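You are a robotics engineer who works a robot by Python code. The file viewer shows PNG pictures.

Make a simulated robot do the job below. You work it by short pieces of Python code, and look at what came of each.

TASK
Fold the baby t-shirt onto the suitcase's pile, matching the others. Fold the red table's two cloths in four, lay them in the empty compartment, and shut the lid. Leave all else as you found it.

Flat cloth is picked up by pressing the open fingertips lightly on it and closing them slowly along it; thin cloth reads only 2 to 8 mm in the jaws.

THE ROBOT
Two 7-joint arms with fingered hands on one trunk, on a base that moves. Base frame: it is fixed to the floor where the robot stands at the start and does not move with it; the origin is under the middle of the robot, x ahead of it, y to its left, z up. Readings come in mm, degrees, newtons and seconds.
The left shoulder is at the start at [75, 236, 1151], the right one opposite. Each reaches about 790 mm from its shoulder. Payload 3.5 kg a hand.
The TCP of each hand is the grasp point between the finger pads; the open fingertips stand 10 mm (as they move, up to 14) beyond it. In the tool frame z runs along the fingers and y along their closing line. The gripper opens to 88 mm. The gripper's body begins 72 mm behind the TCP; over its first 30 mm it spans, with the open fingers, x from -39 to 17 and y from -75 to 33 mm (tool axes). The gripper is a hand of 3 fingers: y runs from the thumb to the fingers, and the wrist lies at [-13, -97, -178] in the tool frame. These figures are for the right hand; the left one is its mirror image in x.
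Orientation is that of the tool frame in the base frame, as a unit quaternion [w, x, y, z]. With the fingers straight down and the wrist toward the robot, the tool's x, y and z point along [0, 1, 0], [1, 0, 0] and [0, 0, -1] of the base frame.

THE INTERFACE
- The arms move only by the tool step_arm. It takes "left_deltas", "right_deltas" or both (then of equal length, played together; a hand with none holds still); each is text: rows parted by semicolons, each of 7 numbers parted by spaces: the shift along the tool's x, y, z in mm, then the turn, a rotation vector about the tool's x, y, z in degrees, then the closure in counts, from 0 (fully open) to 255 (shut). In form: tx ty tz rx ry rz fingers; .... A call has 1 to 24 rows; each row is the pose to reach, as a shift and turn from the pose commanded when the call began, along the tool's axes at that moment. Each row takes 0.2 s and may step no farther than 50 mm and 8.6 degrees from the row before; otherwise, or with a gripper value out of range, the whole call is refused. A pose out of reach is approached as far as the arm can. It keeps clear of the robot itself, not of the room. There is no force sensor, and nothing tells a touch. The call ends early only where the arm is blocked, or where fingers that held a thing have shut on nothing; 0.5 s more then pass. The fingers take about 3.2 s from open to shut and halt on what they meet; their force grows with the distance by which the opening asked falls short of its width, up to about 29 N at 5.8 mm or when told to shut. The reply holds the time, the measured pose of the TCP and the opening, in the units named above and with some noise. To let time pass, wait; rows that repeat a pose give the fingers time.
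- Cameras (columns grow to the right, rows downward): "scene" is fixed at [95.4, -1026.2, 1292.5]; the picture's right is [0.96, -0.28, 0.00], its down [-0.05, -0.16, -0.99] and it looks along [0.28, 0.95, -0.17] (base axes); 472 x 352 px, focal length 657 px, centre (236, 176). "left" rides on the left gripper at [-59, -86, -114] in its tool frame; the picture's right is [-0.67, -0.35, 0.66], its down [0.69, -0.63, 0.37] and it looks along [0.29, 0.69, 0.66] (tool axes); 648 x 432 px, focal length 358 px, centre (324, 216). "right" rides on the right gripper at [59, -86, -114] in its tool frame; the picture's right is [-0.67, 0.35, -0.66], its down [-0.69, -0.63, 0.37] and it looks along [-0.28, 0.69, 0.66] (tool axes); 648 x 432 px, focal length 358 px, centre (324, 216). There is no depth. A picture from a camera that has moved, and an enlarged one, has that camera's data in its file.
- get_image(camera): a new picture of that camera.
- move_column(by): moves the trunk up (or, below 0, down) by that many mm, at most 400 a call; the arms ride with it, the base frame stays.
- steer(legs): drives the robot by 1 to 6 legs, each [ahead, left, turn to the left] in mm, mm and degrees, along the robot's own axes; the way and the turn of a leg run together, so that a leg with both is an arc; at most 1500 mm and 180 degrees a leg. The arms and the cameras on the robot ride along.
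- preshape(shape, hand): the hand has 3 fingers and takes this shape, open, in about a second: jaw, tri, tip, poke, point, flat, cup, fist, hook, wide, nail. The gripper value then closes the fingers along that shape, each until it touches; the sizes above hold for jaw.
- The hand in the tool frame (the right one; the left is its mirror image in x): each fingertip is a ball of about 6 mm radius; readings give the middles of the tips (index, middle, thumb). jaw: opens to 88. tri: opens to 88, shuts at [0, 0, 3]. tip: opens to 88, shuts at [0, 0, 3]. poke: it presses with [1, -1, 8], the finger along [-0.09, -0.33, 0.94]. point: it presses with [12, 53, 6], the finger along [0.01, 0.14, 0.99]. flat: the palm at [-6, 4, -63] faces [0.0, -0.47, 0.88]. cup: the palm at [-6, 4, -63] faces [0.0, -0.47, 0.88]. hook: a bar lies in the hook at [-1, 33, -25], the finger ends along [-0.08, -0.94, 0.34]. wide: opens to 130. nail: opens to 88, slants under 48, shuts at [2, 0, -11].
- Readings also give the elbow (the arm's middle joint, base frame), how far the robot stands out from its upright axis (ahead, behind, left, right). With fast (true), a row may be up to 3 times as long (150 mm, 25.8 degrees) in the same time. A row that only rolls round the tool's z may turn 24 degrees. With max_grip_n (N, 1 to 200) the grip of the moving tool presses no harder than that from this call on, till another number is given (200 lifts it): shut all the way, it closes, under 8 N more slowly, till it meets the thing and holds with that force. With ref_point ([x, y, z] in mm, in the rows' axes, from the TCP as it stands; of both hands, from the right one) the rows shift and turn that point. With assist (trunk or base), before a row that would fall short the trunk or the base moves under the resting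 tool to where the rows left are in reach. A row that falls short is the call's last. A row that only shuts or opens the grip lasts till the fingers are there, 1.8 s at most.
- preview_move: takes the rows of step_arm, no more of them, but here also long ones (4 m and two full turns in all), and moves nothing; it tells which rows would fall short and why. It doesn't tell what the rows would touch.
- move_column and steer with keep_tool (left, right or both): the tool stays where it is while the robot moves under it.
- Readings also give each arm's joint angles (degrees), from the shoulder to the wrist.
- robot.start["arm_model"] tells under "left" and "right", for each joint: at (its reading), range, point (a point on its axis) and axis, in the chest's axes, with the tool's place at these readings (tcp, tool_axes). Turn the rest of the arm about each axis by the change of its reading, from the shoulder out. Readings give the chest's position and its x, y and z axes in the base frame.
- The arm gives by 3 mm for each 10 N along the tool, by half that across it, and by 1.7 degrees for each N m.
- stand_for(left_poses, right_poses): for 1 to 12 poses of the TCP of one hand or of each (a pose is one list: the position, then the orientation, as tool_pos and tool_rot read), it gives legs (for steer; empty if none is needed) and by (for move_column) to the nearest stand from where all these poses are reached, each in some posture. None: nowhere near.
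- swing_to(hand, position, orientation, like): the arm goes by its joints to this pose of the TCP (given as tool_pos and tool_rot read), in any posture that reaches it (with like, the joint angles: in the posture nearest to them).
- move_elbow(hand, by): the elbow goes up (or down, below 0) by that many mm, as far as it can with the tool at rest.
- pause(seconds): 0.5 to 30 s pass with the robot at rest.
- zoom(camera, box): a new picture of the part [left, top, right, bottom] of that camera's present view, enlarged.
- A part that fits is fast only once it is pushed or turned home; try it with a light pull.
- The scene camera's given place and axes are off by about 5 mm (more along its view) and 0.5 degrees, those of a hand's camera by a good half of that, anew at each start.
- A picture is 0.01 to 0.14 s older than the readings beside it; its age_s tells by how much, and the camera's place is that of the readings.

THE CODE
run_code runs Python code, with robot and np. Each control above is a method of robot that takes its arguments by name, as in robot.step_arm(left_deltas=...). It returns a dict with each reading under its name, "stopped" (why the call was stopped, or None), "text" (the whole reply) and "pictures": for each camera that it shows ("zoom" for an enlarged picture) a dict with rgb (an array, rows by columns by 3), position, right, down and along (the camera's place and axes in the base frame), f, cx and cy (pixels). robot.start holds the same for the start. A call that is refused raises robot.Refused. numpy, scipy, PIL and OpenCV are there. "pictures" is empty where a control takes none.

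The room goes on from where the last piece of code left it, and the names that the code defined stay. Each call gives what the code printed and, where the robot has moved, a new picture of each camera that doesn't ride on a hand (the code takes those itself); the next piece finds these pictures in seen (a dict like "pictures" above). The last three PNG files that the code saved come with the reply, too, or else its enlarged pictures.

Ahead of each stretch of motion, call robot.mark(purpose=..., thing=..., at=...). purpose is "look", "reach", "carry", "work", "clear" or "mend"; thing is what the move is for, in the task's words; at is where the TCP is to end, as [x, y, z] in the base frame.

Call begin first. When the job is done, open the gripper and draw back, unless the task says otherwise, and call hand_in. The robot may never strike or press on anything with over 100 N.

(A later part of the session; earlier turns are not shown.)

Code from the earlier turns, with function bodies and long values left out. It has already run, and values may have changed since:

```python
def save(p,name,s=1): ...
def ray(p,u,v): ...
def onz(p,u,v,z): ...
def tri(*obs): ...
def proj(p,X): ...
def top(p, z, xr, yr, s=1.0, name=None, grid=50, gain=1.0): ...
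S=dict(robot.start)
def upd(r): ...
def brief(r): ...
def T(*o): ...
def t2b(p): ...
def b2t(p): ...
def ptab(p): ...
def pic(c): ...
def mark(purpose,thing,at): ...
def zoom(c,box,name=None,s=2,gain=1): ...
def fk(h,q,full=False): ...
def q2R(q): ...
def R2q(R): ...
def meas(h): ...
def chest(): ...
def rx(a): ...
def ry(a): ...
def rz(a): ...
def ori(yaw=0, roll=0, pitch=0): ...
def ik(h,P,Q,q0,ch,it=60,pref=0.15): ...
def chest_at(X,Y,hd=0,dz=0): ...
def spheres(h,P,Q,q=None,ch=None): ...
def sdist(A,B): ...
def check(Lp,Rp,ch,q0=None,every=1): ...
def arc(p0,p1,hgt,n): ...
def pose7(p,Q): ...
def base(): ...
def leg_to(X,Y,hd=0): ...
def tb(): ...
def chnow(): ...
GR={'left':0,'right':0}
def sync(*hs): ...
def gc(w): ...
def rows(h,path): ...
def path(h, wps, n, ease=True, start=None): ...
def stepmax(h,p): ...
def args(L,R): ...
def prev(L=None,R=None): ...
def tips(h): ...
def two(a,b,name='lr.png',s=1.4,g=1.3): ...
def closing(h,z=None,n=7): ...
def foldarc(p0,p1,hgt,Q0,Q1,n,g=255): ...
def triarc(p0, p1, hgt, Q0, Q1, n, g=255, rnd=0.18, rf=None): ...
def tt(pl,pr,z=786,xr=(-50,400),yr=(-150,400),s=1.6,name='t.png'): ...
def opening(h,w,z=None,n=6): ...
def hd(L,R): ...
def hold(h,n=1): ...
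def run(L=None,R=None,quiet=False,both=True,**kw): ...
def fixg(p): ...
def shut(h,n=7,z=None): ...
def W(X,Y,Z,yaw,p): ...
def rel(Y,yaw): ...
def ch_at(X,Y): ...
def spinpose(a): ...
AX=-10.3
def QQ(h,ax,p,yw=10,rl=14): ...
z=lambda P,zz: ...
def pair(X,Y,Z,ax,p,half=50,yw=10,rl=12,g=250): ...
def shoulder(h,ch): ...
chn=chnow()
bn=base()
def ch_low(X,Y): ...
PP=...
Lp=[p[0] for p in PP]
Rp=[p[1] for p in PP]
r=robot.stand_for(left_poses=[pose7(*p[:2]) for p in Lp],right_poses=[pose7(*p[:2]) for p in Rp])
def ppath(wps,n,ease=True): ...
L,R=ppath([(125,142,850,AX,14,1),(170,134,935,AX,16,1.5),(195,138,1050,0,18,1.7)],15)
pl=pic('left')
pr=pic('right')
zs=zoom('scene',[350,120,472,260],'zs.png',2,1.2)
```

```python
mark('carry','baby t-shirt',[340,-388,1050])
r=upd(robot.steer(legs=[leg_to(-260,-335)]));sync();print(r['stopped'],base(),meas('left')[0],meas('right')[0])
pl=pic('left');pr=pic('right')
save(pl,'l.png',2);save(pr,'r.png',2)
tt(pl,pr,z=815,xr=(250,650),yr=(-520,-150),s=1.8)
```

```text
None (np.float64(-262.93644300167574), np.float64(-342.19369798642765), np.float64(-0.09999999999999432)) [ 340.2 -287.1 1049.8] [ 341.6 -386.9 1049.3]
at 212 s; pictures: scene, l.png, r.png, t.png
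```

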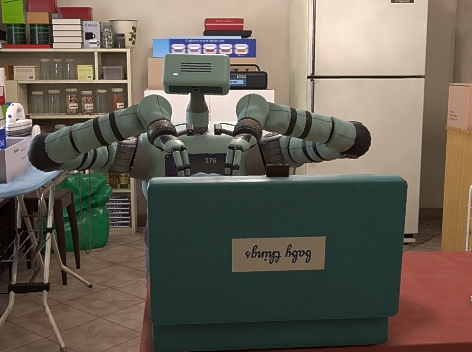

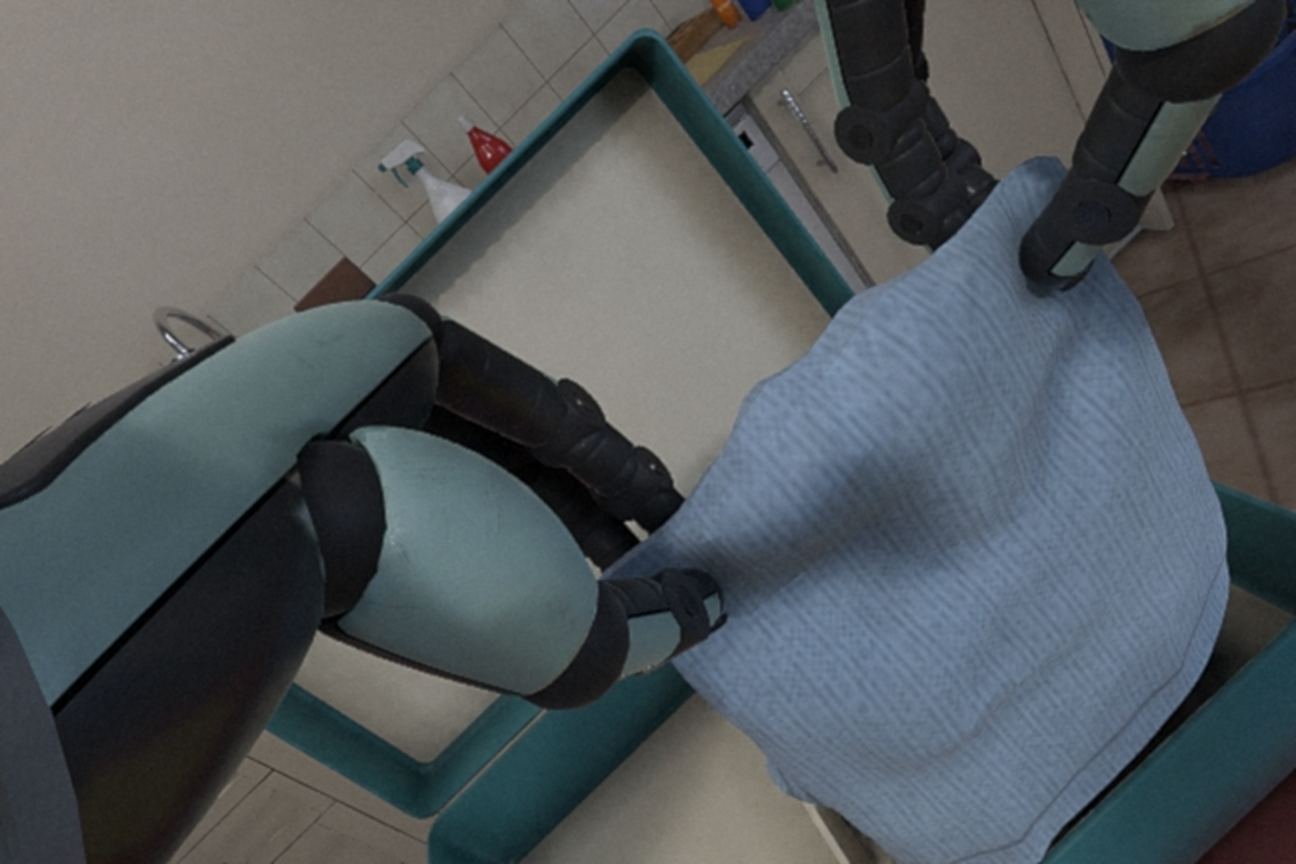

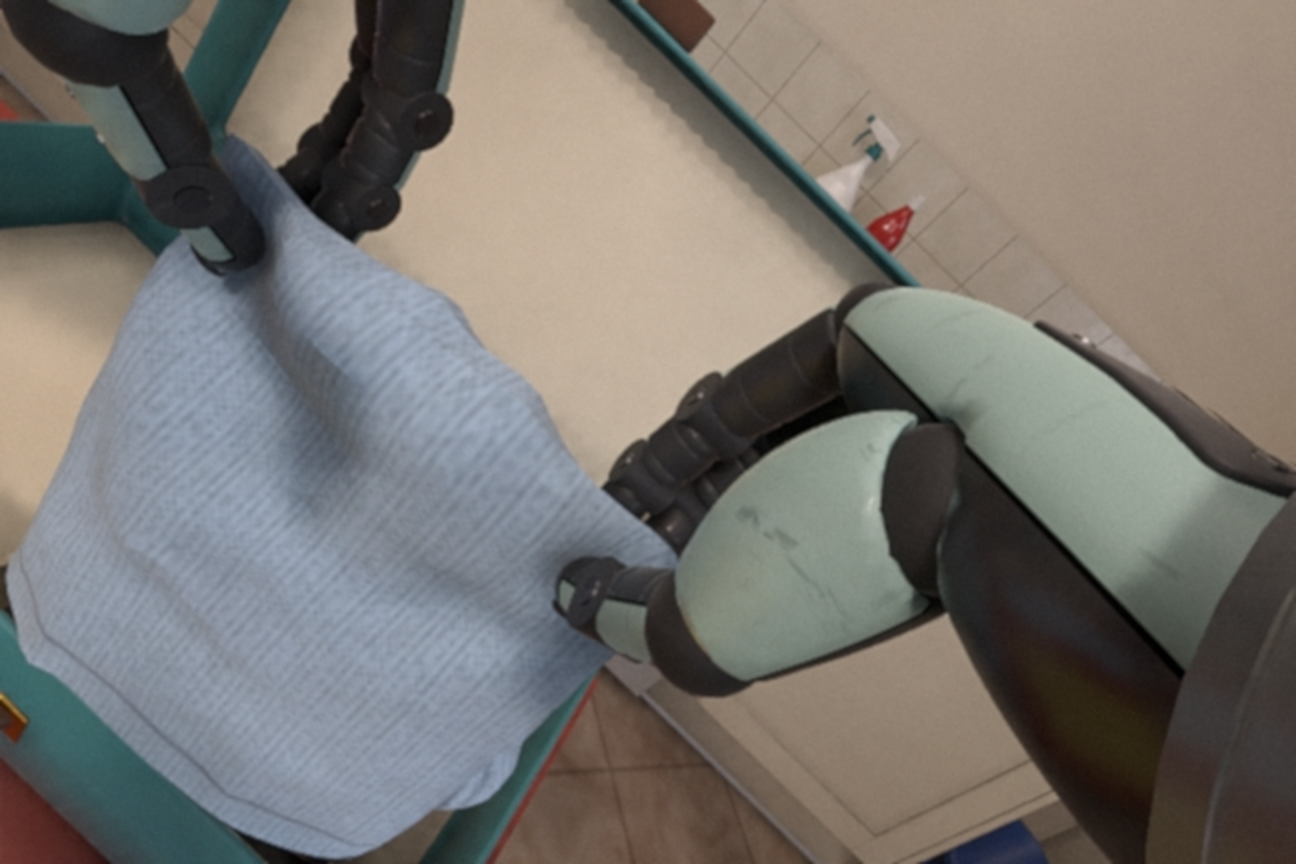

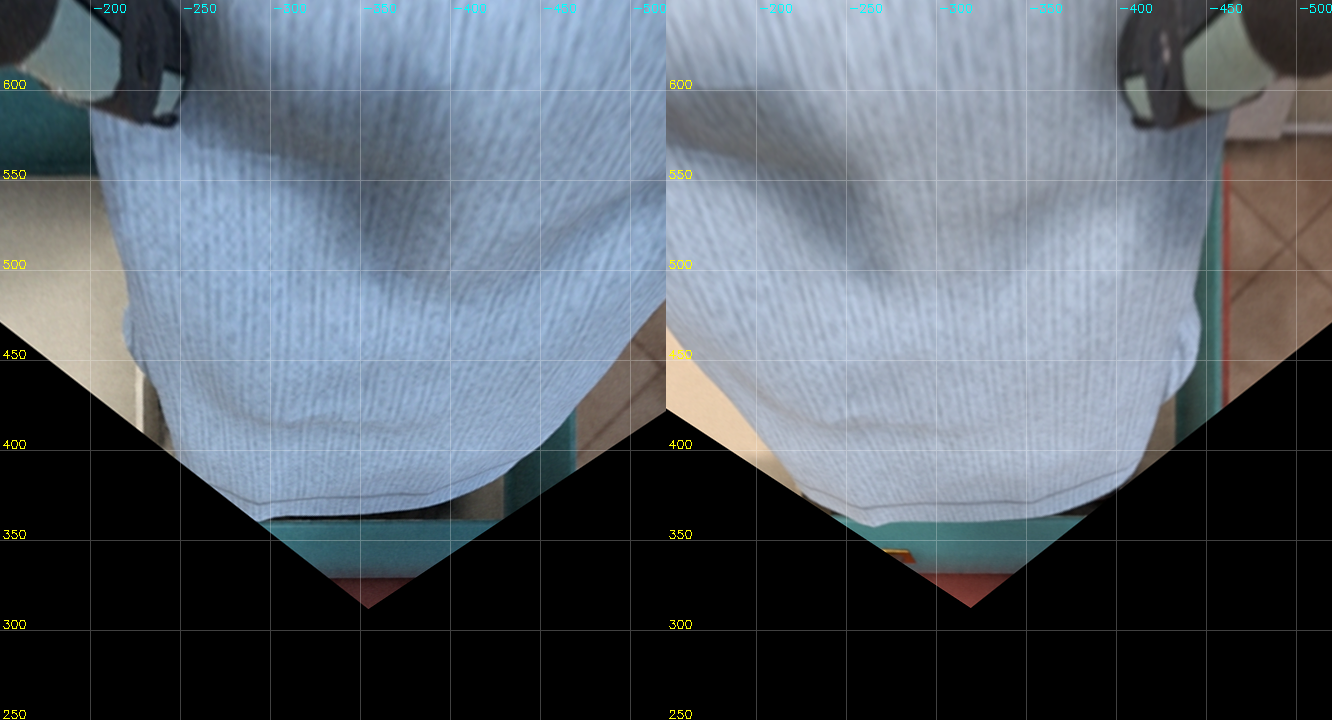

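```python
tt(pl,pr,z=856,xr=(280,660),yr=(-500,20),s=1.3)
print('front wall inner L',[np.round(onz(pl,u/2,v/2,856)) for u,v in [(1296,620),(1165,733),(1050,845)]])
print('front wall R',[np.round(onz(pr,u/2,v/2,856)) for u,v in [(0,610),(250,845)]])
print('right wall top R',[np.round(onz(pr,u/2,v/2,856)) for u,v in [(590,680),(485,864)]])
print('right wall top L',[np.round(onz(pl,u/2,v/2,856)) for u,v in [(1215,483),(1296,512)]])
print('divider L',[np.round(onz(pl,u/2,v/2,825)) for u,v in [(812,810),(842,860)]])
print('back-left corner',np.round(onz(pl,432/2,828/2,856)),np.round(onz(pl,520/2,864/2,783)),np.round(onz(pl,690/2,692/2,783)),np.round(onz(pr,120/2,222/2,783)))
T((pl,430,820),(pr,130,125))
```

```text
front wall inner L [array([ 343., -413.,  856.]), array([ 345., -356.,  856.]), array([ 344., -301.,  856.])]
front wall R [array([ 345., -257.,  856.]), array([ 345., -373.,  856.])]
right wall top R [array([ 512., -446.,  856.]), array([ 397., -447.,  856.])]
right wall top L [array([ 396., -448.,  856.]), array([ 367., -450.,  856.])]
divider L [array([ 434., -230.,  825.]), array([ 407., -229.,  825.])]
back-left corner [585. -17. 856.] [583. -24. 783.] [ 589. -190.  783.] [591. -16. 783.]
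[519.4 -70.4 907.6] [2.7, 2.7]
at 212 s; pictures: t.png
```

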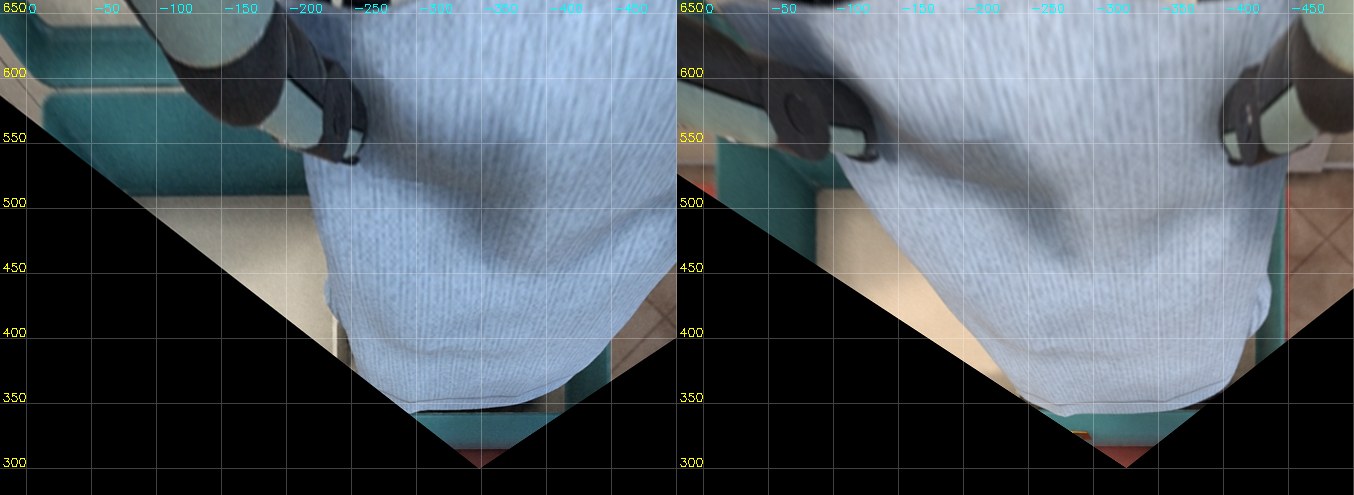

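```python
L,R=ppath([(470,-337,1040,0,26,1.3),(542,-337,990,0,33,1)],14)
print(hd(L,R),stepmax('left',L));prev(L,R)
mark('carry','baby t-shirt',[542,-387,990])
run(L,R)
pl=pic('left');pr=pic('right')
save(pl,'l.png',2);save(pr,'r.png',2)
tt(pl,pr,z=815,xr=(300,650),yr=(-520,-150),s=1.8)
```

```text
14 (np.float64(19.924262797907694), np.float64(1.4533088198514168))
every row is in reach
left fingertips at the last pose, as now bent (base frame): [[417.0, 106.0, 994.0], [430.0, 100.0, 994.0], [427.0, 119.0, 986.0]]
right fingertips at the last pose, as now bent (base frame): [[333.0, 124.0, 994.0], [319.0, 122.0, 994.0], [328.0, 139.0, 986.0]]
stopped: None t 215.4 base [-262.9 -342.2   -0.1] chest [-202.9 -340.2 1046. ] [-132.0, 323.0]
  left [ 541.8 -286.2  990. ] yaw,roll,pitch [-12.   -5.6  32.3] gap 10.3 elb [ 149.7  -42.5 1043. ] j [ 97  37 -58  63  52 -48  62]
  right [ 541.8 -386.4  990.2] yaw,roll,pitch [12.1  5.4 32.3] gap 11.0 elb [ 151.8 -629.7 1032. ] j [ 95  35 -53  63  50 -51  60]
   err left [-0.2  0.8 -0. ]   err right [-0.2  0.6  0.2]
at 216 s; pictures: scene, l.png, r.png, t.png
```

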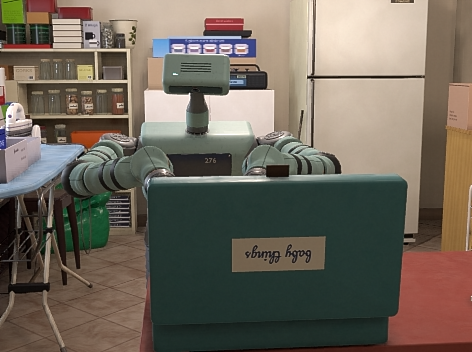

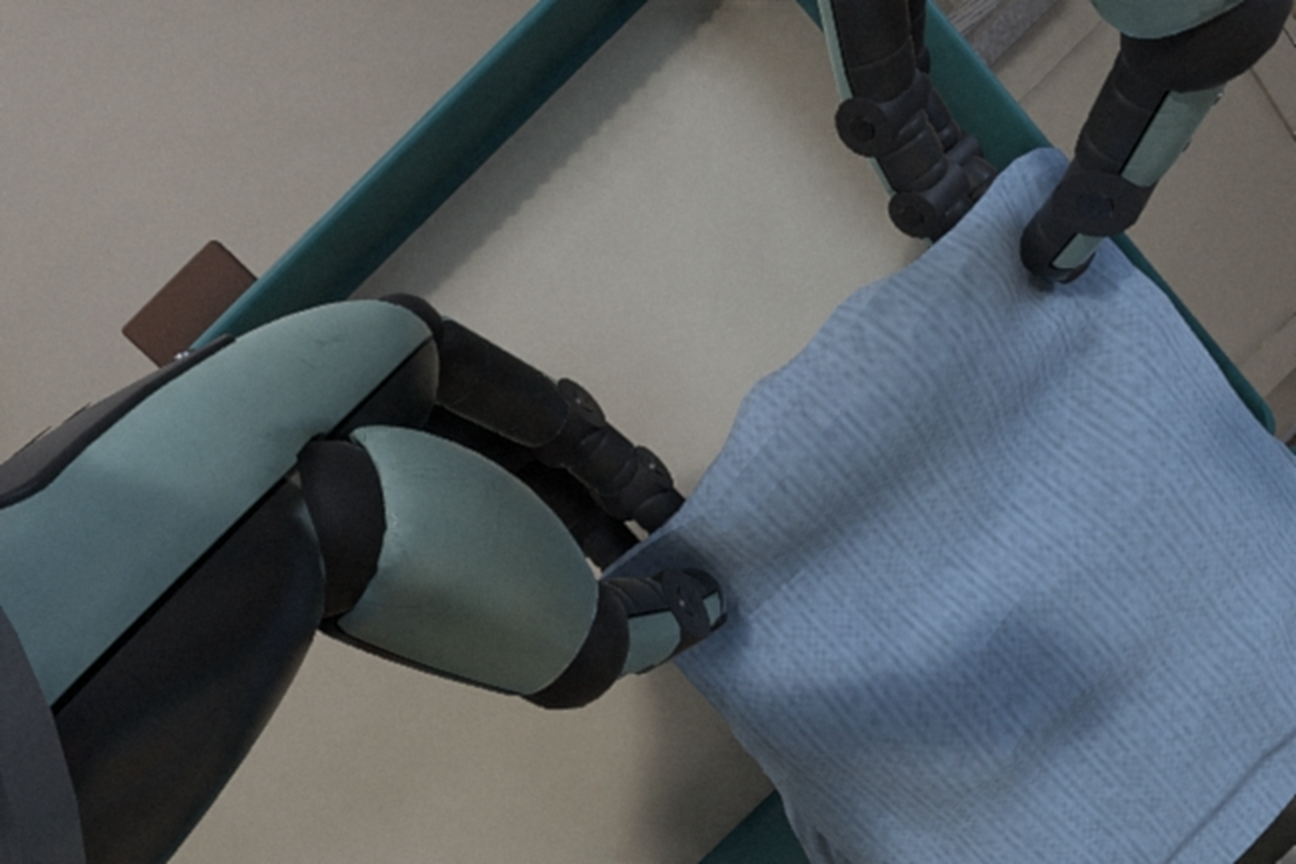

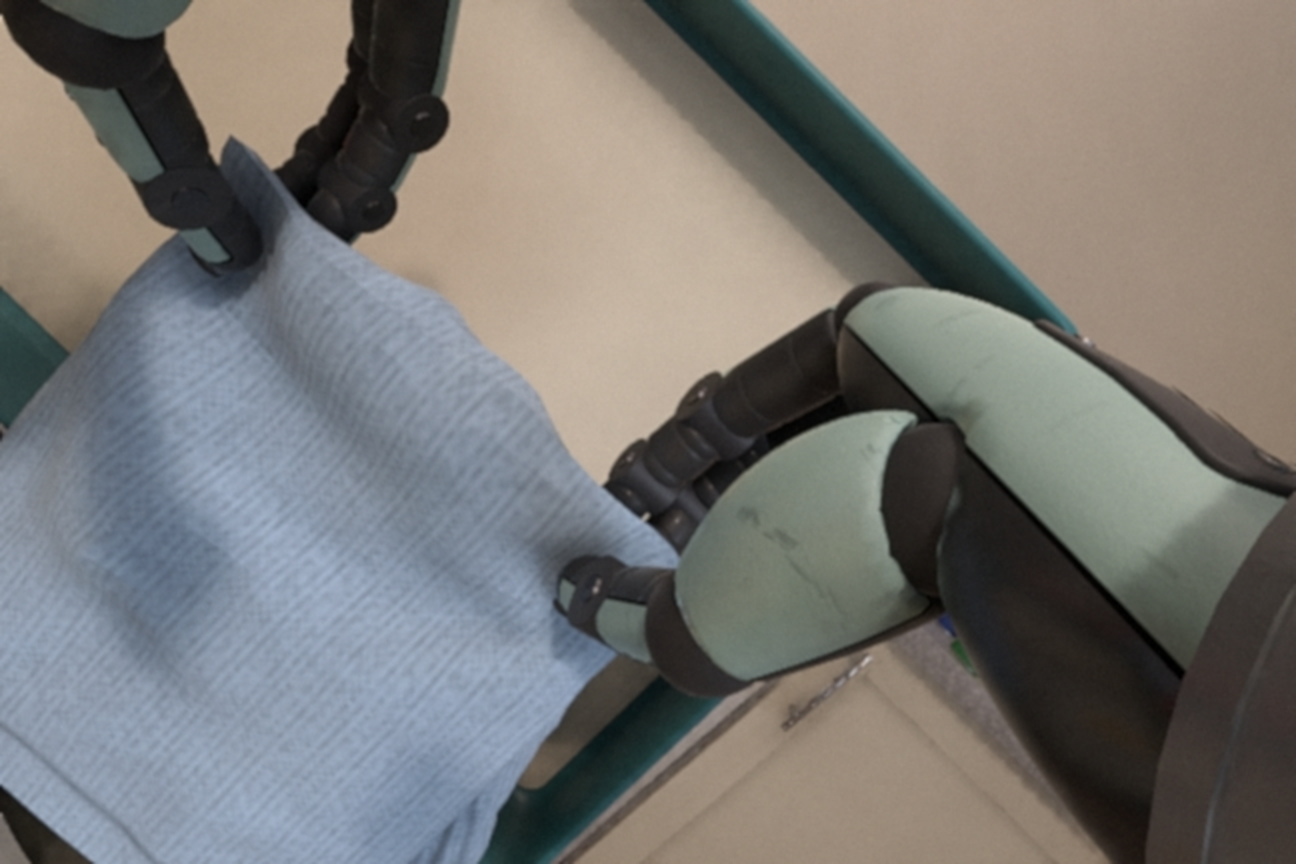

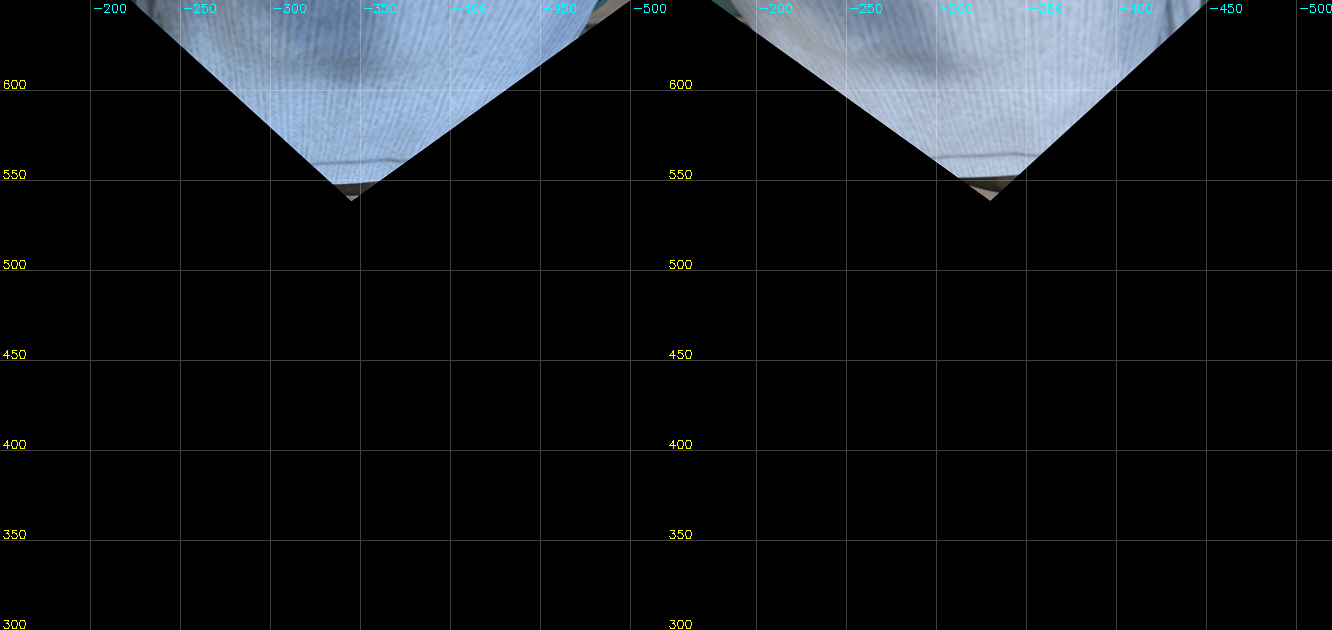

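```python
L,R=ppath([(547,-337,980,0,33,0.6),(537,-337,955,0,31,1),(492,-337,908,0,22,2.2)],11)
print(hd(L,R),stepmax('left',L))
mark('carry','baby t-shirt',[492,-387,908])
run(L,R)
pl=pic('left');pr=pic('right')
save(pl,'l.png',2);save(pr,'r.png',2)
tt(pl,pr,z=815,xr=(300,650),yr=(-520,-150),s=1.8)
```

```text
14 (np.float64(12.629606468211652), np.float64(1.8527422804597382))
stopped: None t 219.0 base [-262.8 -342.2   -0.1] chest [-203.3 -340.2 1046.1] [-132.0, 323.0]
  left [ 491.7 -286.3  907.8] yaw,roll,pitch [-10.7  -8.1  21.6] gap 10.3 elb [ 140.9  -17.7 1014. ] j [ 90  40 -60  75  57 -56  70]
  right [ 491.1 -386.4  909.1] yaw,roll,pitch [10.7  8.1 22. ] gap 10.3 elb [ 141.4 -655.1  998. ] j [ 87  38 -54  75  54 -60  69]
   err left [-0.3  0.7 -0.2]   err right [-0.9  0.6  1.1]
at 219 s; pictures: scene, l.png, r.png, t.png
```

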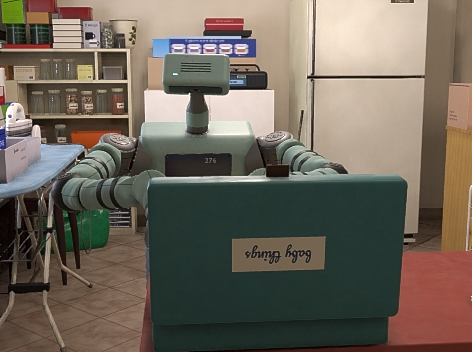

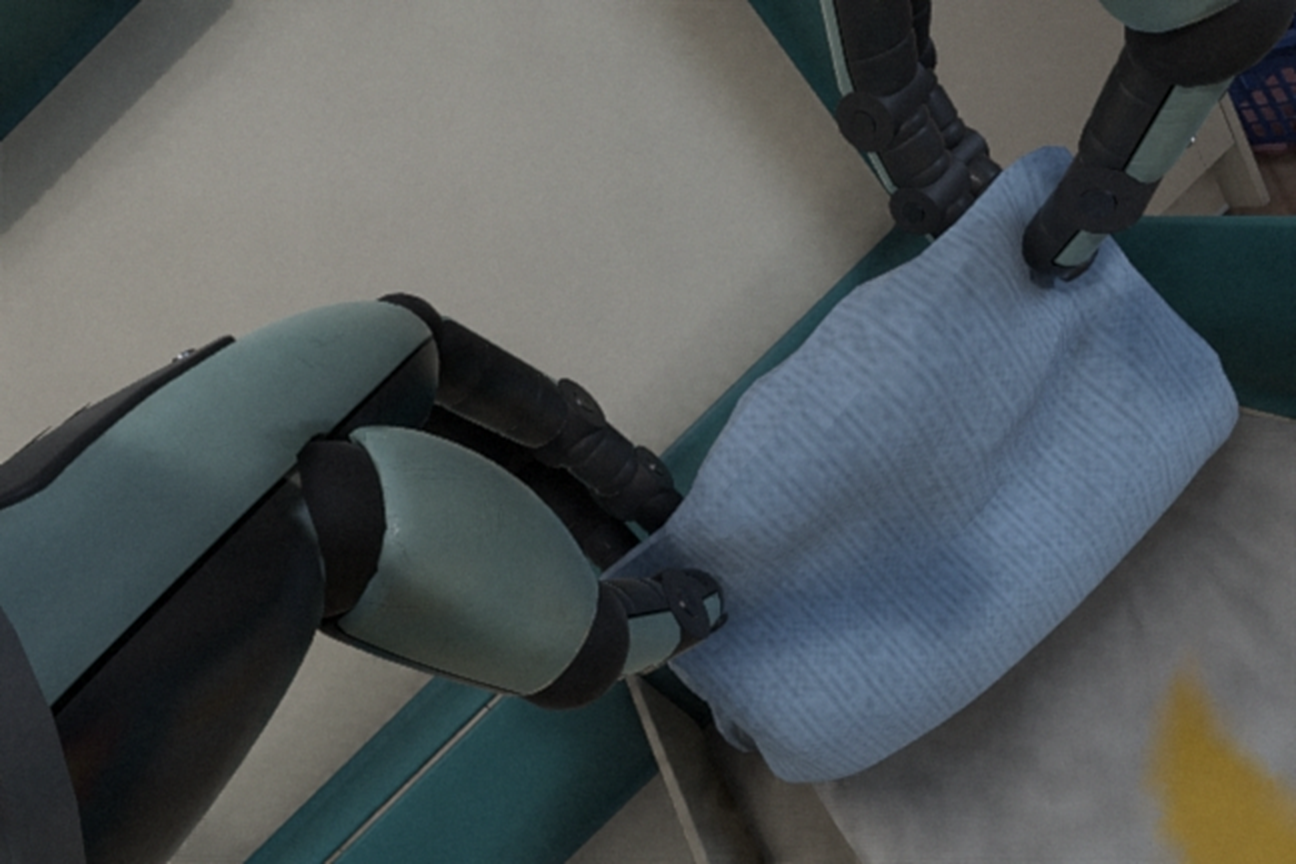

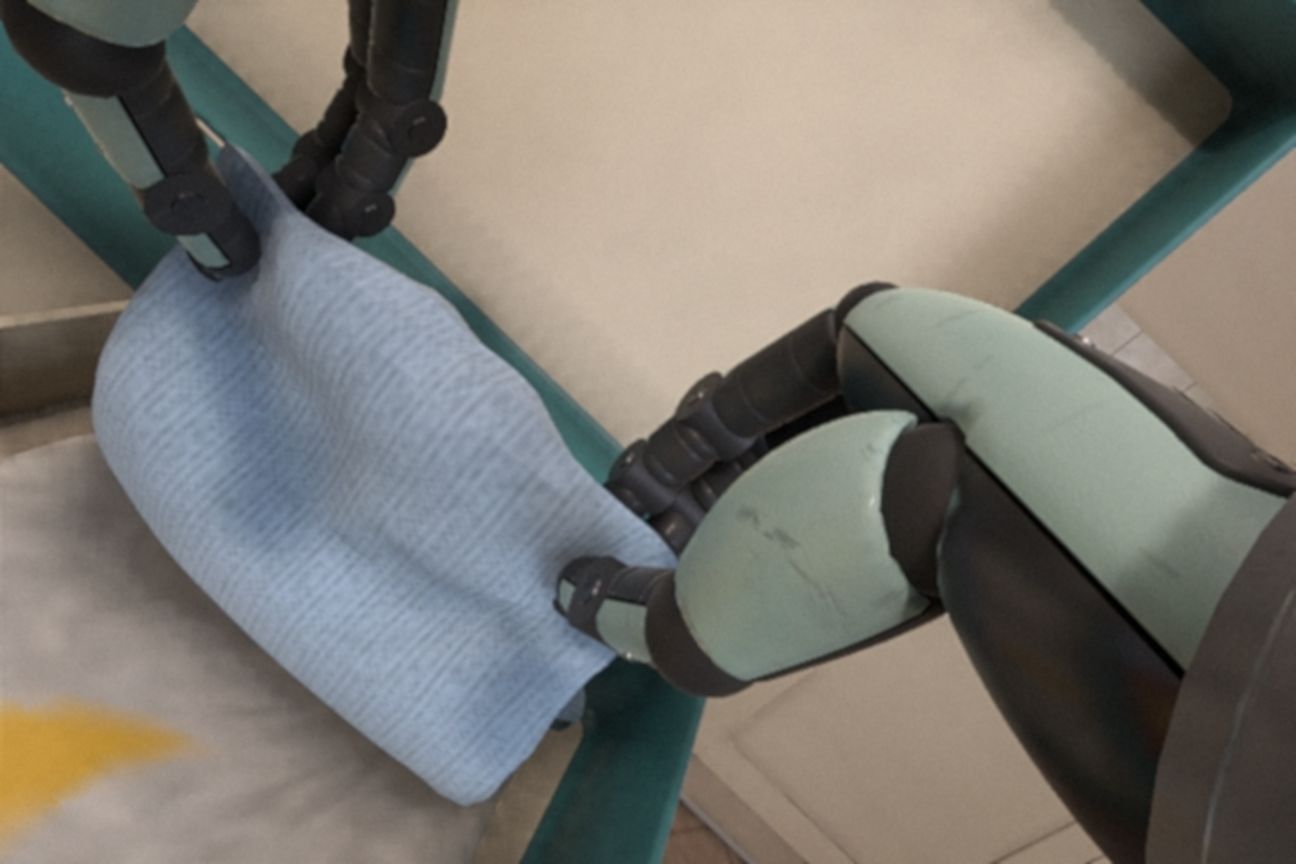

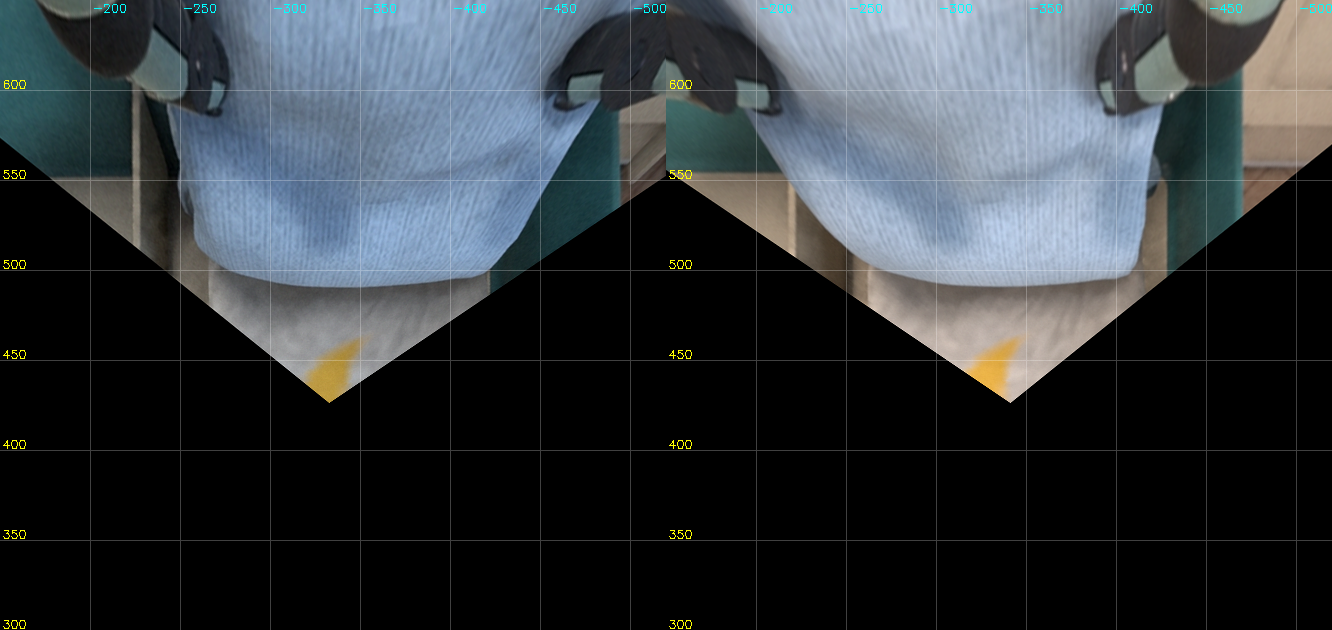

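```python
T((pl,1190,660),(pr,190,745))
L,R=ppath([(450,-338,877,0,16,1),(412,-338,852,0,8,1)],9)
print(hd(L,R),stepmax('left',L))
mark('carry','baby t-shirt',[412,-388,852])
run(L,R)
pl=pic('left');pr=pic('right')
save(pl,'l.png',2);save(pr,'r.png',2)
tt(pl,pr,z=820,xr=(300,650),yr=(-520,-150),s=1.8)
```

```text
[ 450.7 -348.7  834.9] [0.3, 0.3]
14 (np.float64(14.175947903417526), np.float64(2.235948018265504))
stopped: None t 221.3 base [-262.8 -342.2   -0.1] chest [-203.6 -340.3 1046.4] [-132.0, 323.0]
  left [ 412.  -287.7  851.8] yaw,roll,pitch [ -9.9 -10.7   7.9] gap 9.9 elb [127.5   9.3 998. ] j [ 85  45 -61  89  67 -69  80]
  right [ 411.6 -388.2  852.7] yaw,roll,pitch [ 9.9 10.7  7.7] gap 10.3 elb [ 128.7 -684.   984. ] j [ 83  43 -56  88  67 -73  78]
   err left [ 0.   0.3 -0.2]   err right [-0.4 -0.2  0.7]
at 222 s; pictures: scene, l.png, r.png, t.png
```

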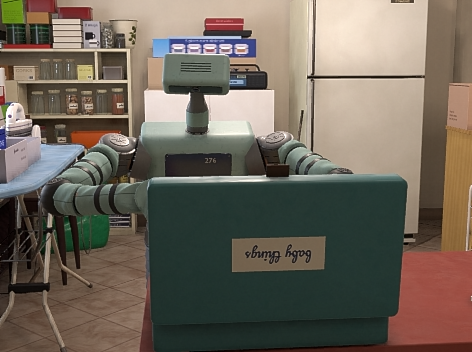

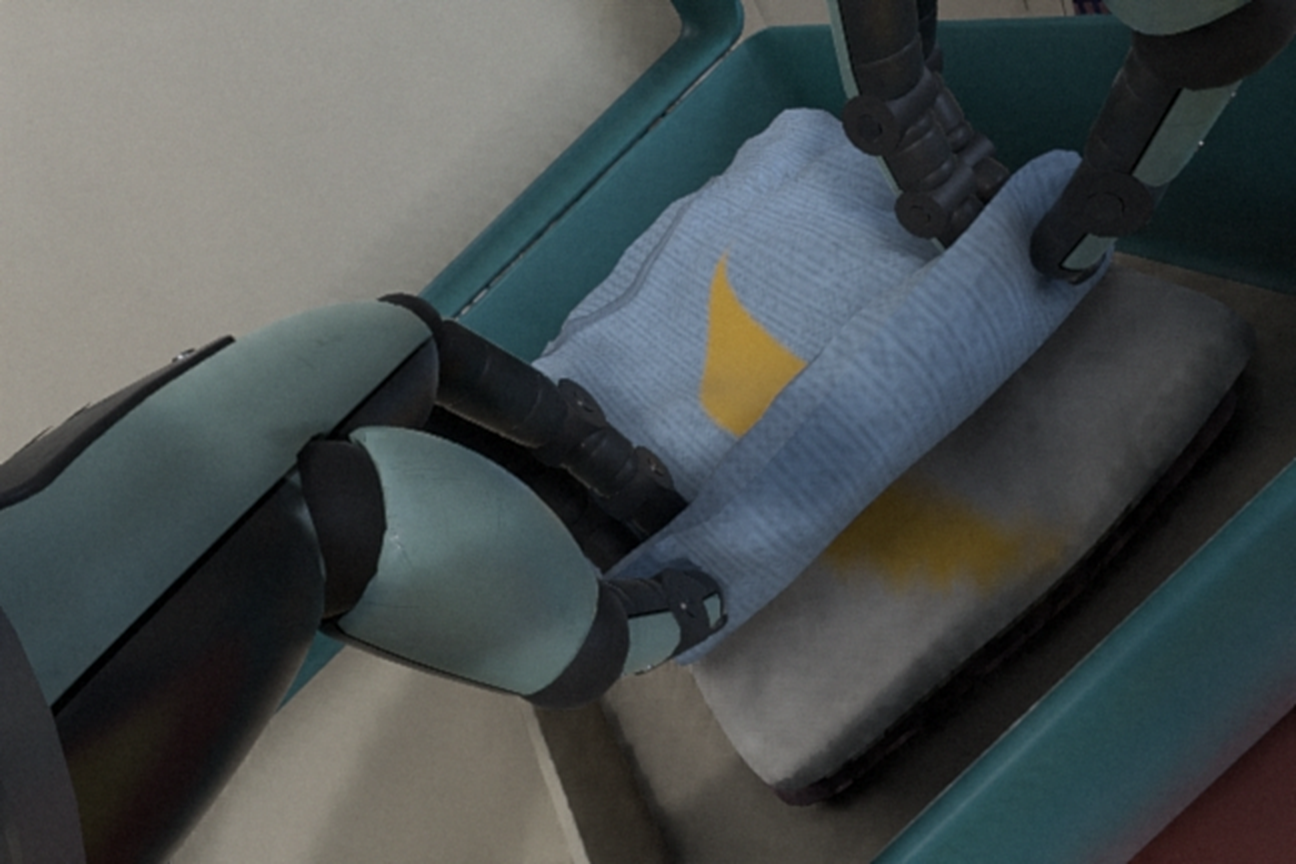

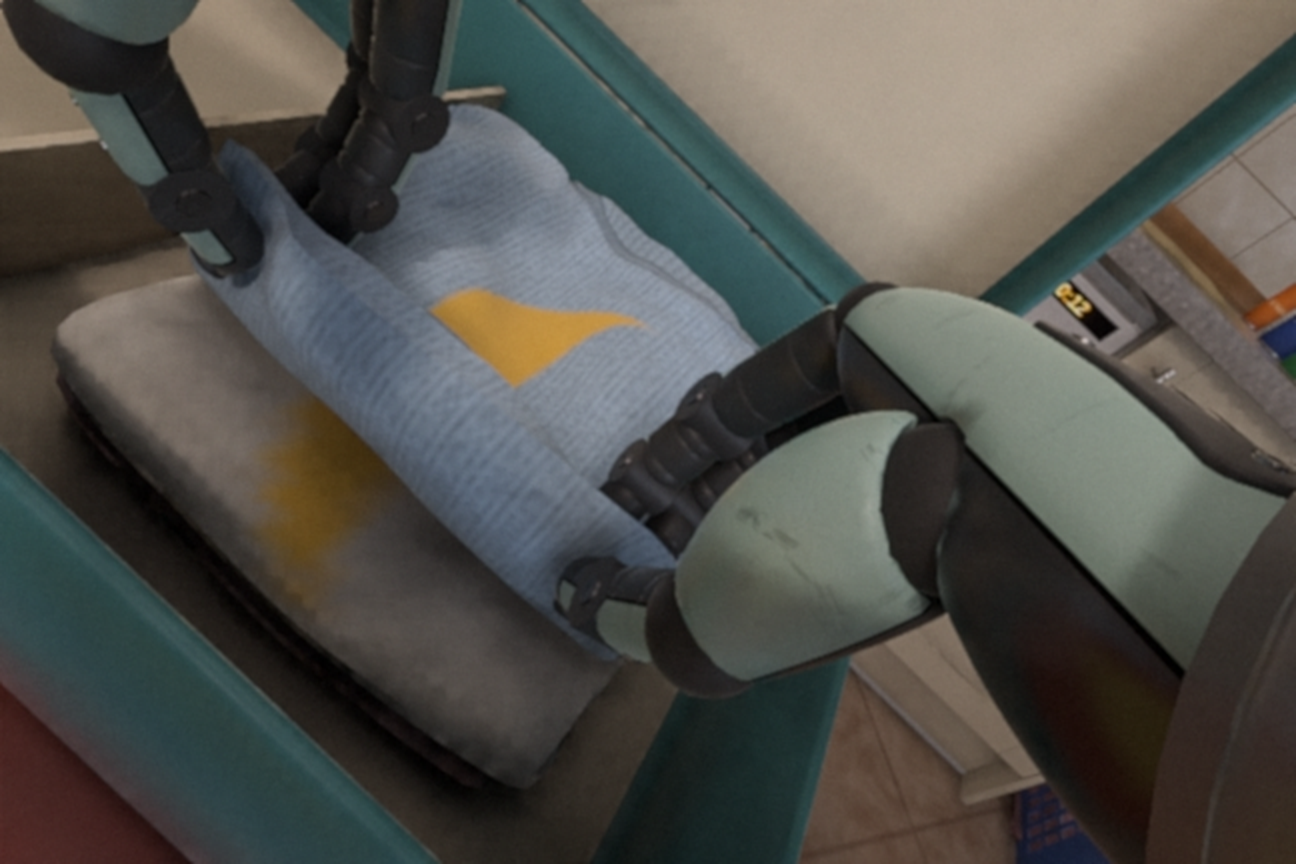

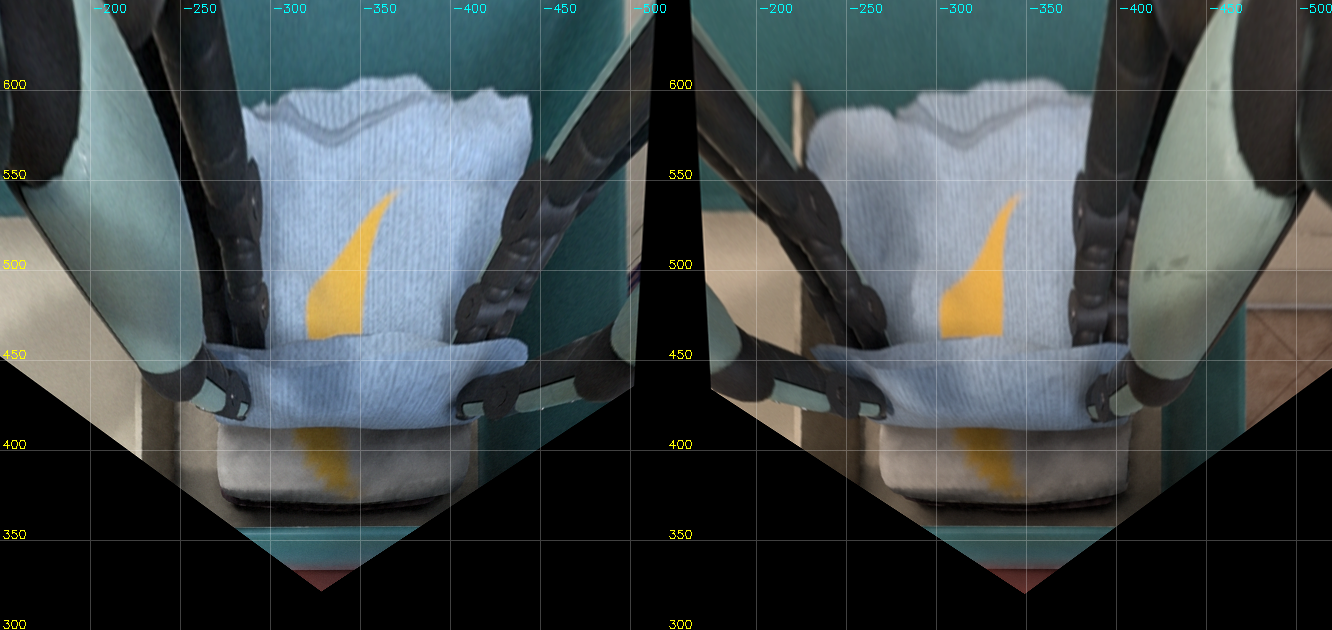

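```python
T((pl,725,252),(pr,645,323))
T((pl,652,268),(pr,640,262))
T((pl,565,322),(pr,572,182))
T((pl,790,795),(pr,55,348))
T((pl,1250,345),(pr,525,786))
T((pl,1062,545),(pr,312,610))
T((pl,880,520),(pr,370,440))
```

```text
[ 475.  -352.4  860.9] [0.2, 0.2]
[ 496.1 -337.3  862. ] [0.0, 0.0]
[ 494.2 -307.7  868.1] [1.7, 1.7]
[ 378.5 -273.8  816.2] [0.9, 0.9]
[ 381.8 -406.5  813.4] [0.2, 0.2]
[ 377.  -348.7  815.6] [0.0, 0.0]
[ 407.1 -328.2  825.1] [2.4, 2.4]
at 222 s; pictures: none, as the robot has not moved
```

```python
L,R=ppath([(399,-339,841,0,12,1)],4)
mark('carry','baby t-shirt',[399,-389,841])
def withg(p,gs): return [(p[0],p[1],g_) for g_ in gs]
L+=withg(L[-1],np.linspace(235,gc(32),6));R+=withg(R[-1],np.linspace(235,gc(32),6))
run(L,R)
pl=pic('left');pr=pic('right')
save(pl,'l.png',2);save(pr,'r.png',2)
```

```text
stopped: None t 225.1 base [-262.9 -342.2   -0.1] chest [-203.4 -340.2 1045.4] [-132.0, 323.0]
  left [ 398.6 -288.   841.2] yaw,roll,pitch [-10.2  -9.8  11.8] gap 30.8 elb [121.2  21.3 989. ] j [ 83  46 -62  95  59 -68  85]
  right [ 398.2 -388.7  842.1] yaw,roll,pitch [10.1 10.  11.8] gap 31.9 elb [ 119.9 -696.9  969. ] j [ 79  44 -56  95  59 -72  83]
   err left [-0.4  1.   0.2]   err right [-0.8  0.3  1.1]
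at 225 s; pictures: scene, l.png, r.png
```

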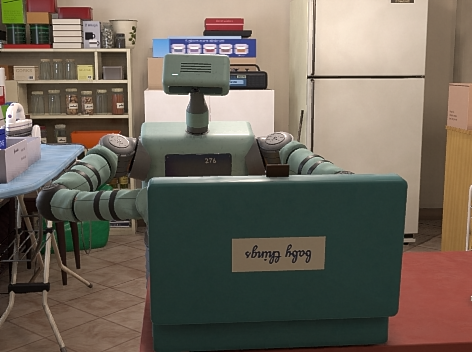

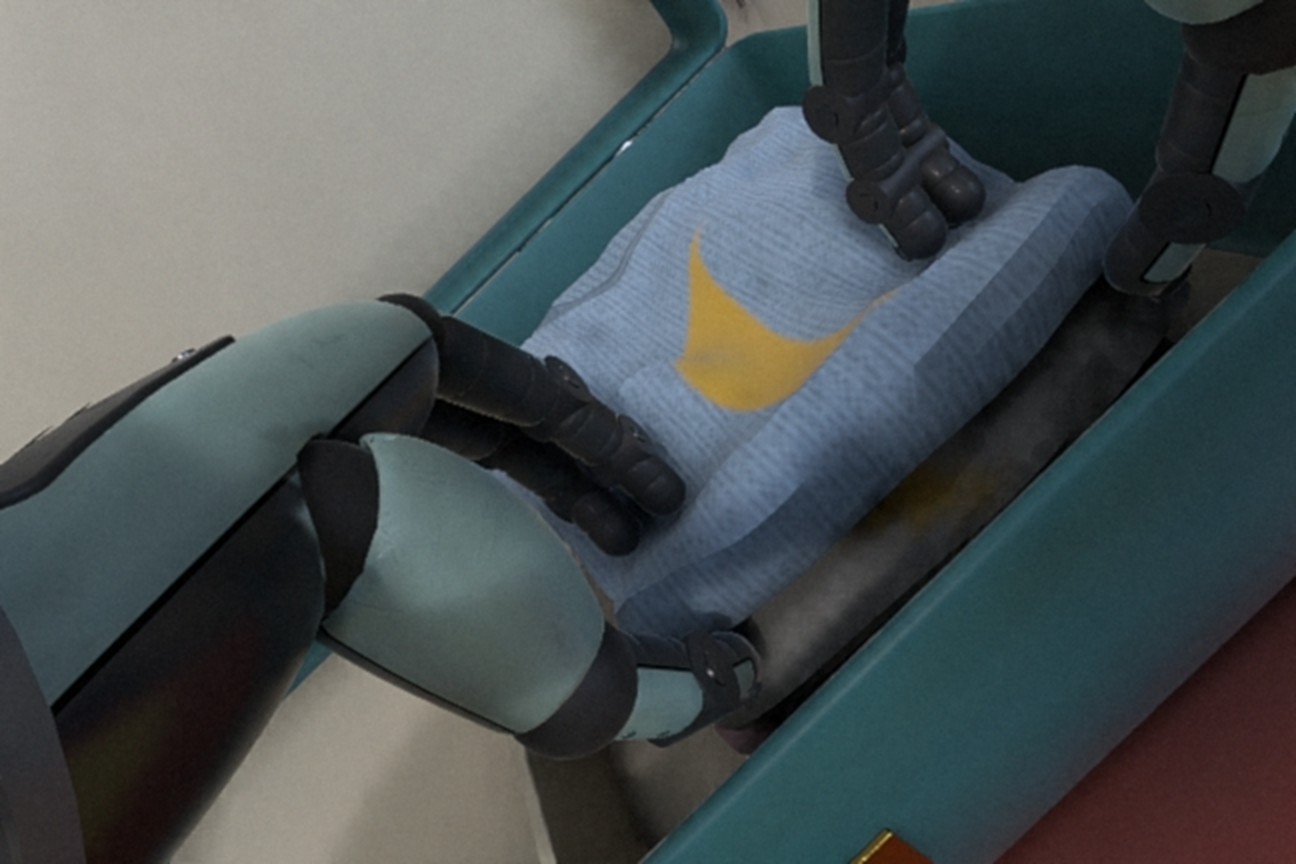

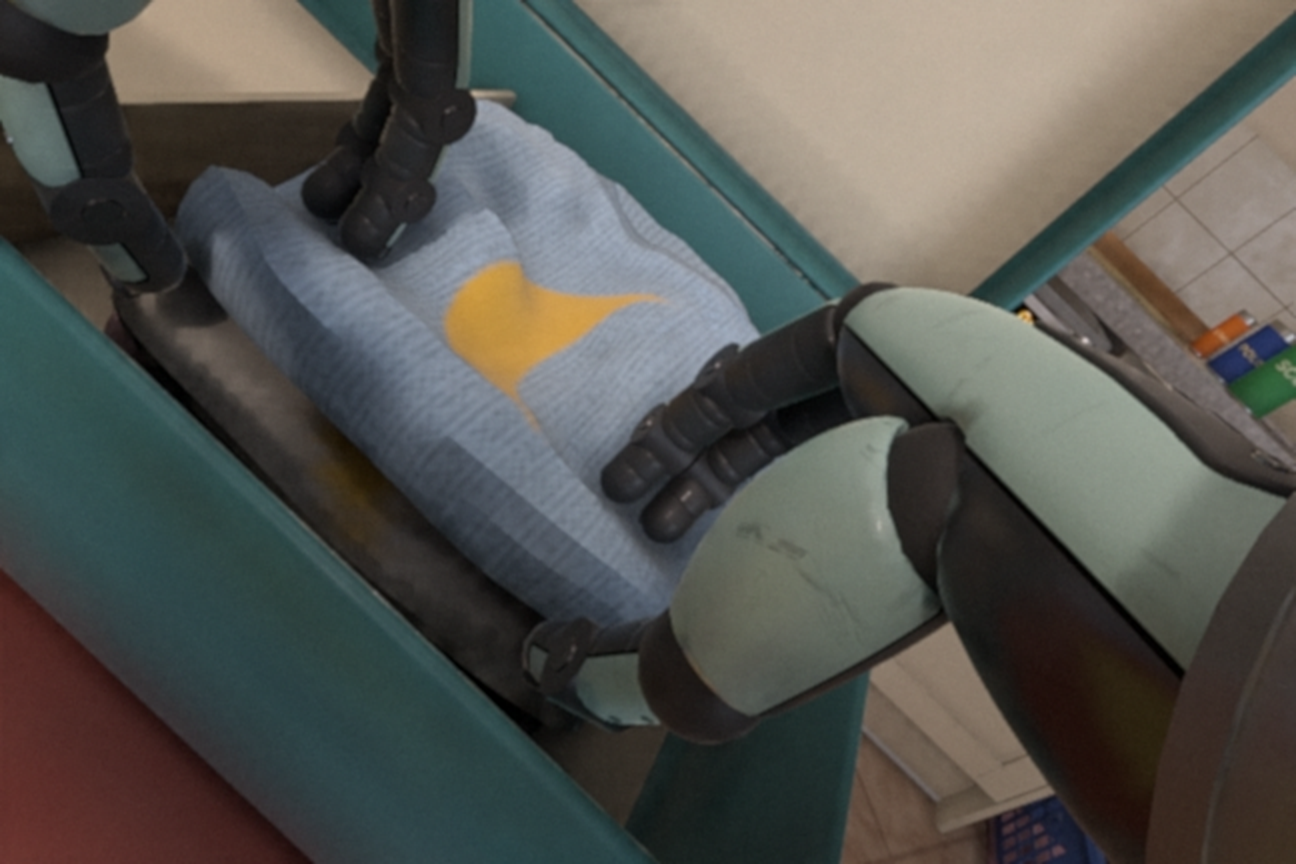

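```python
g=GR['left']
L=path('left',[([394,-287,875],None,g,1),([420,-250,935],QQ('left',0,5,25,8),g,1.3),([470,-205,975],QQ('left',0,0,45,0),g,1.5)],13)
R=path('right',[([394,-391,875],None,g,1),([420,-425,935],QQ('right',0,5,25,8),g,1.3),([470,-470,975],QQ('right',0,0,45,0),g,1.5)],13)
print(hd(L,R),stepmax('left',L));prev(L,R)
mark('clear','baby t-shirt',[470,-470,975])
run(L,R)
pl=pic('left');pr=pic('right')
save(pl,'l.png',2);save(pr,'r.png',2)
tt(pl,pr,z=835,xr=(300,650),yr=(-520,-150),s=1.8)
```

```text
15 (np.float64(25.062915621225105), np.float64(4.969788712759632))
every row is in reach
left fingertips at the last pose, as now bent (base frame): [[499.0, 160.0, 971.0], [507.0, 148.0, 972.0], [538.0, 181.0, 972.0]]
right fingertips at the last pose, as now bent (base frame): [[276.0, 204.0, 973.0], [264.0, 196.0, 973.0], [247.0, 237.0, 974.0]]
stopped: None t 228.2 base [-262.9 -342.2   -0.1] chest [-202.7 -340.2 1045.4] [-132.0, 323.0]
  left [ 470.  -204.6  975.6] yaw,roll,pitch [-45.2   0.    0.3] gap 30.8 elb [ 145.3  -30.1 1076. ] j [102  41 -51  48 113 -86   6]
  right [ 469.6 -469.7  976. ] yaw,roll,pitch [45.2  0.1  0. ] gap 32.3 elb [ 148.6 -644.5 1069. ] j [100  40 -46  48 110 -89   8]
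   err left [-0.   0.4  0.6]   err right [-0.4  0.3  1. ]
at 228 s; pictures: scene, l.png, r.png, t.png
```

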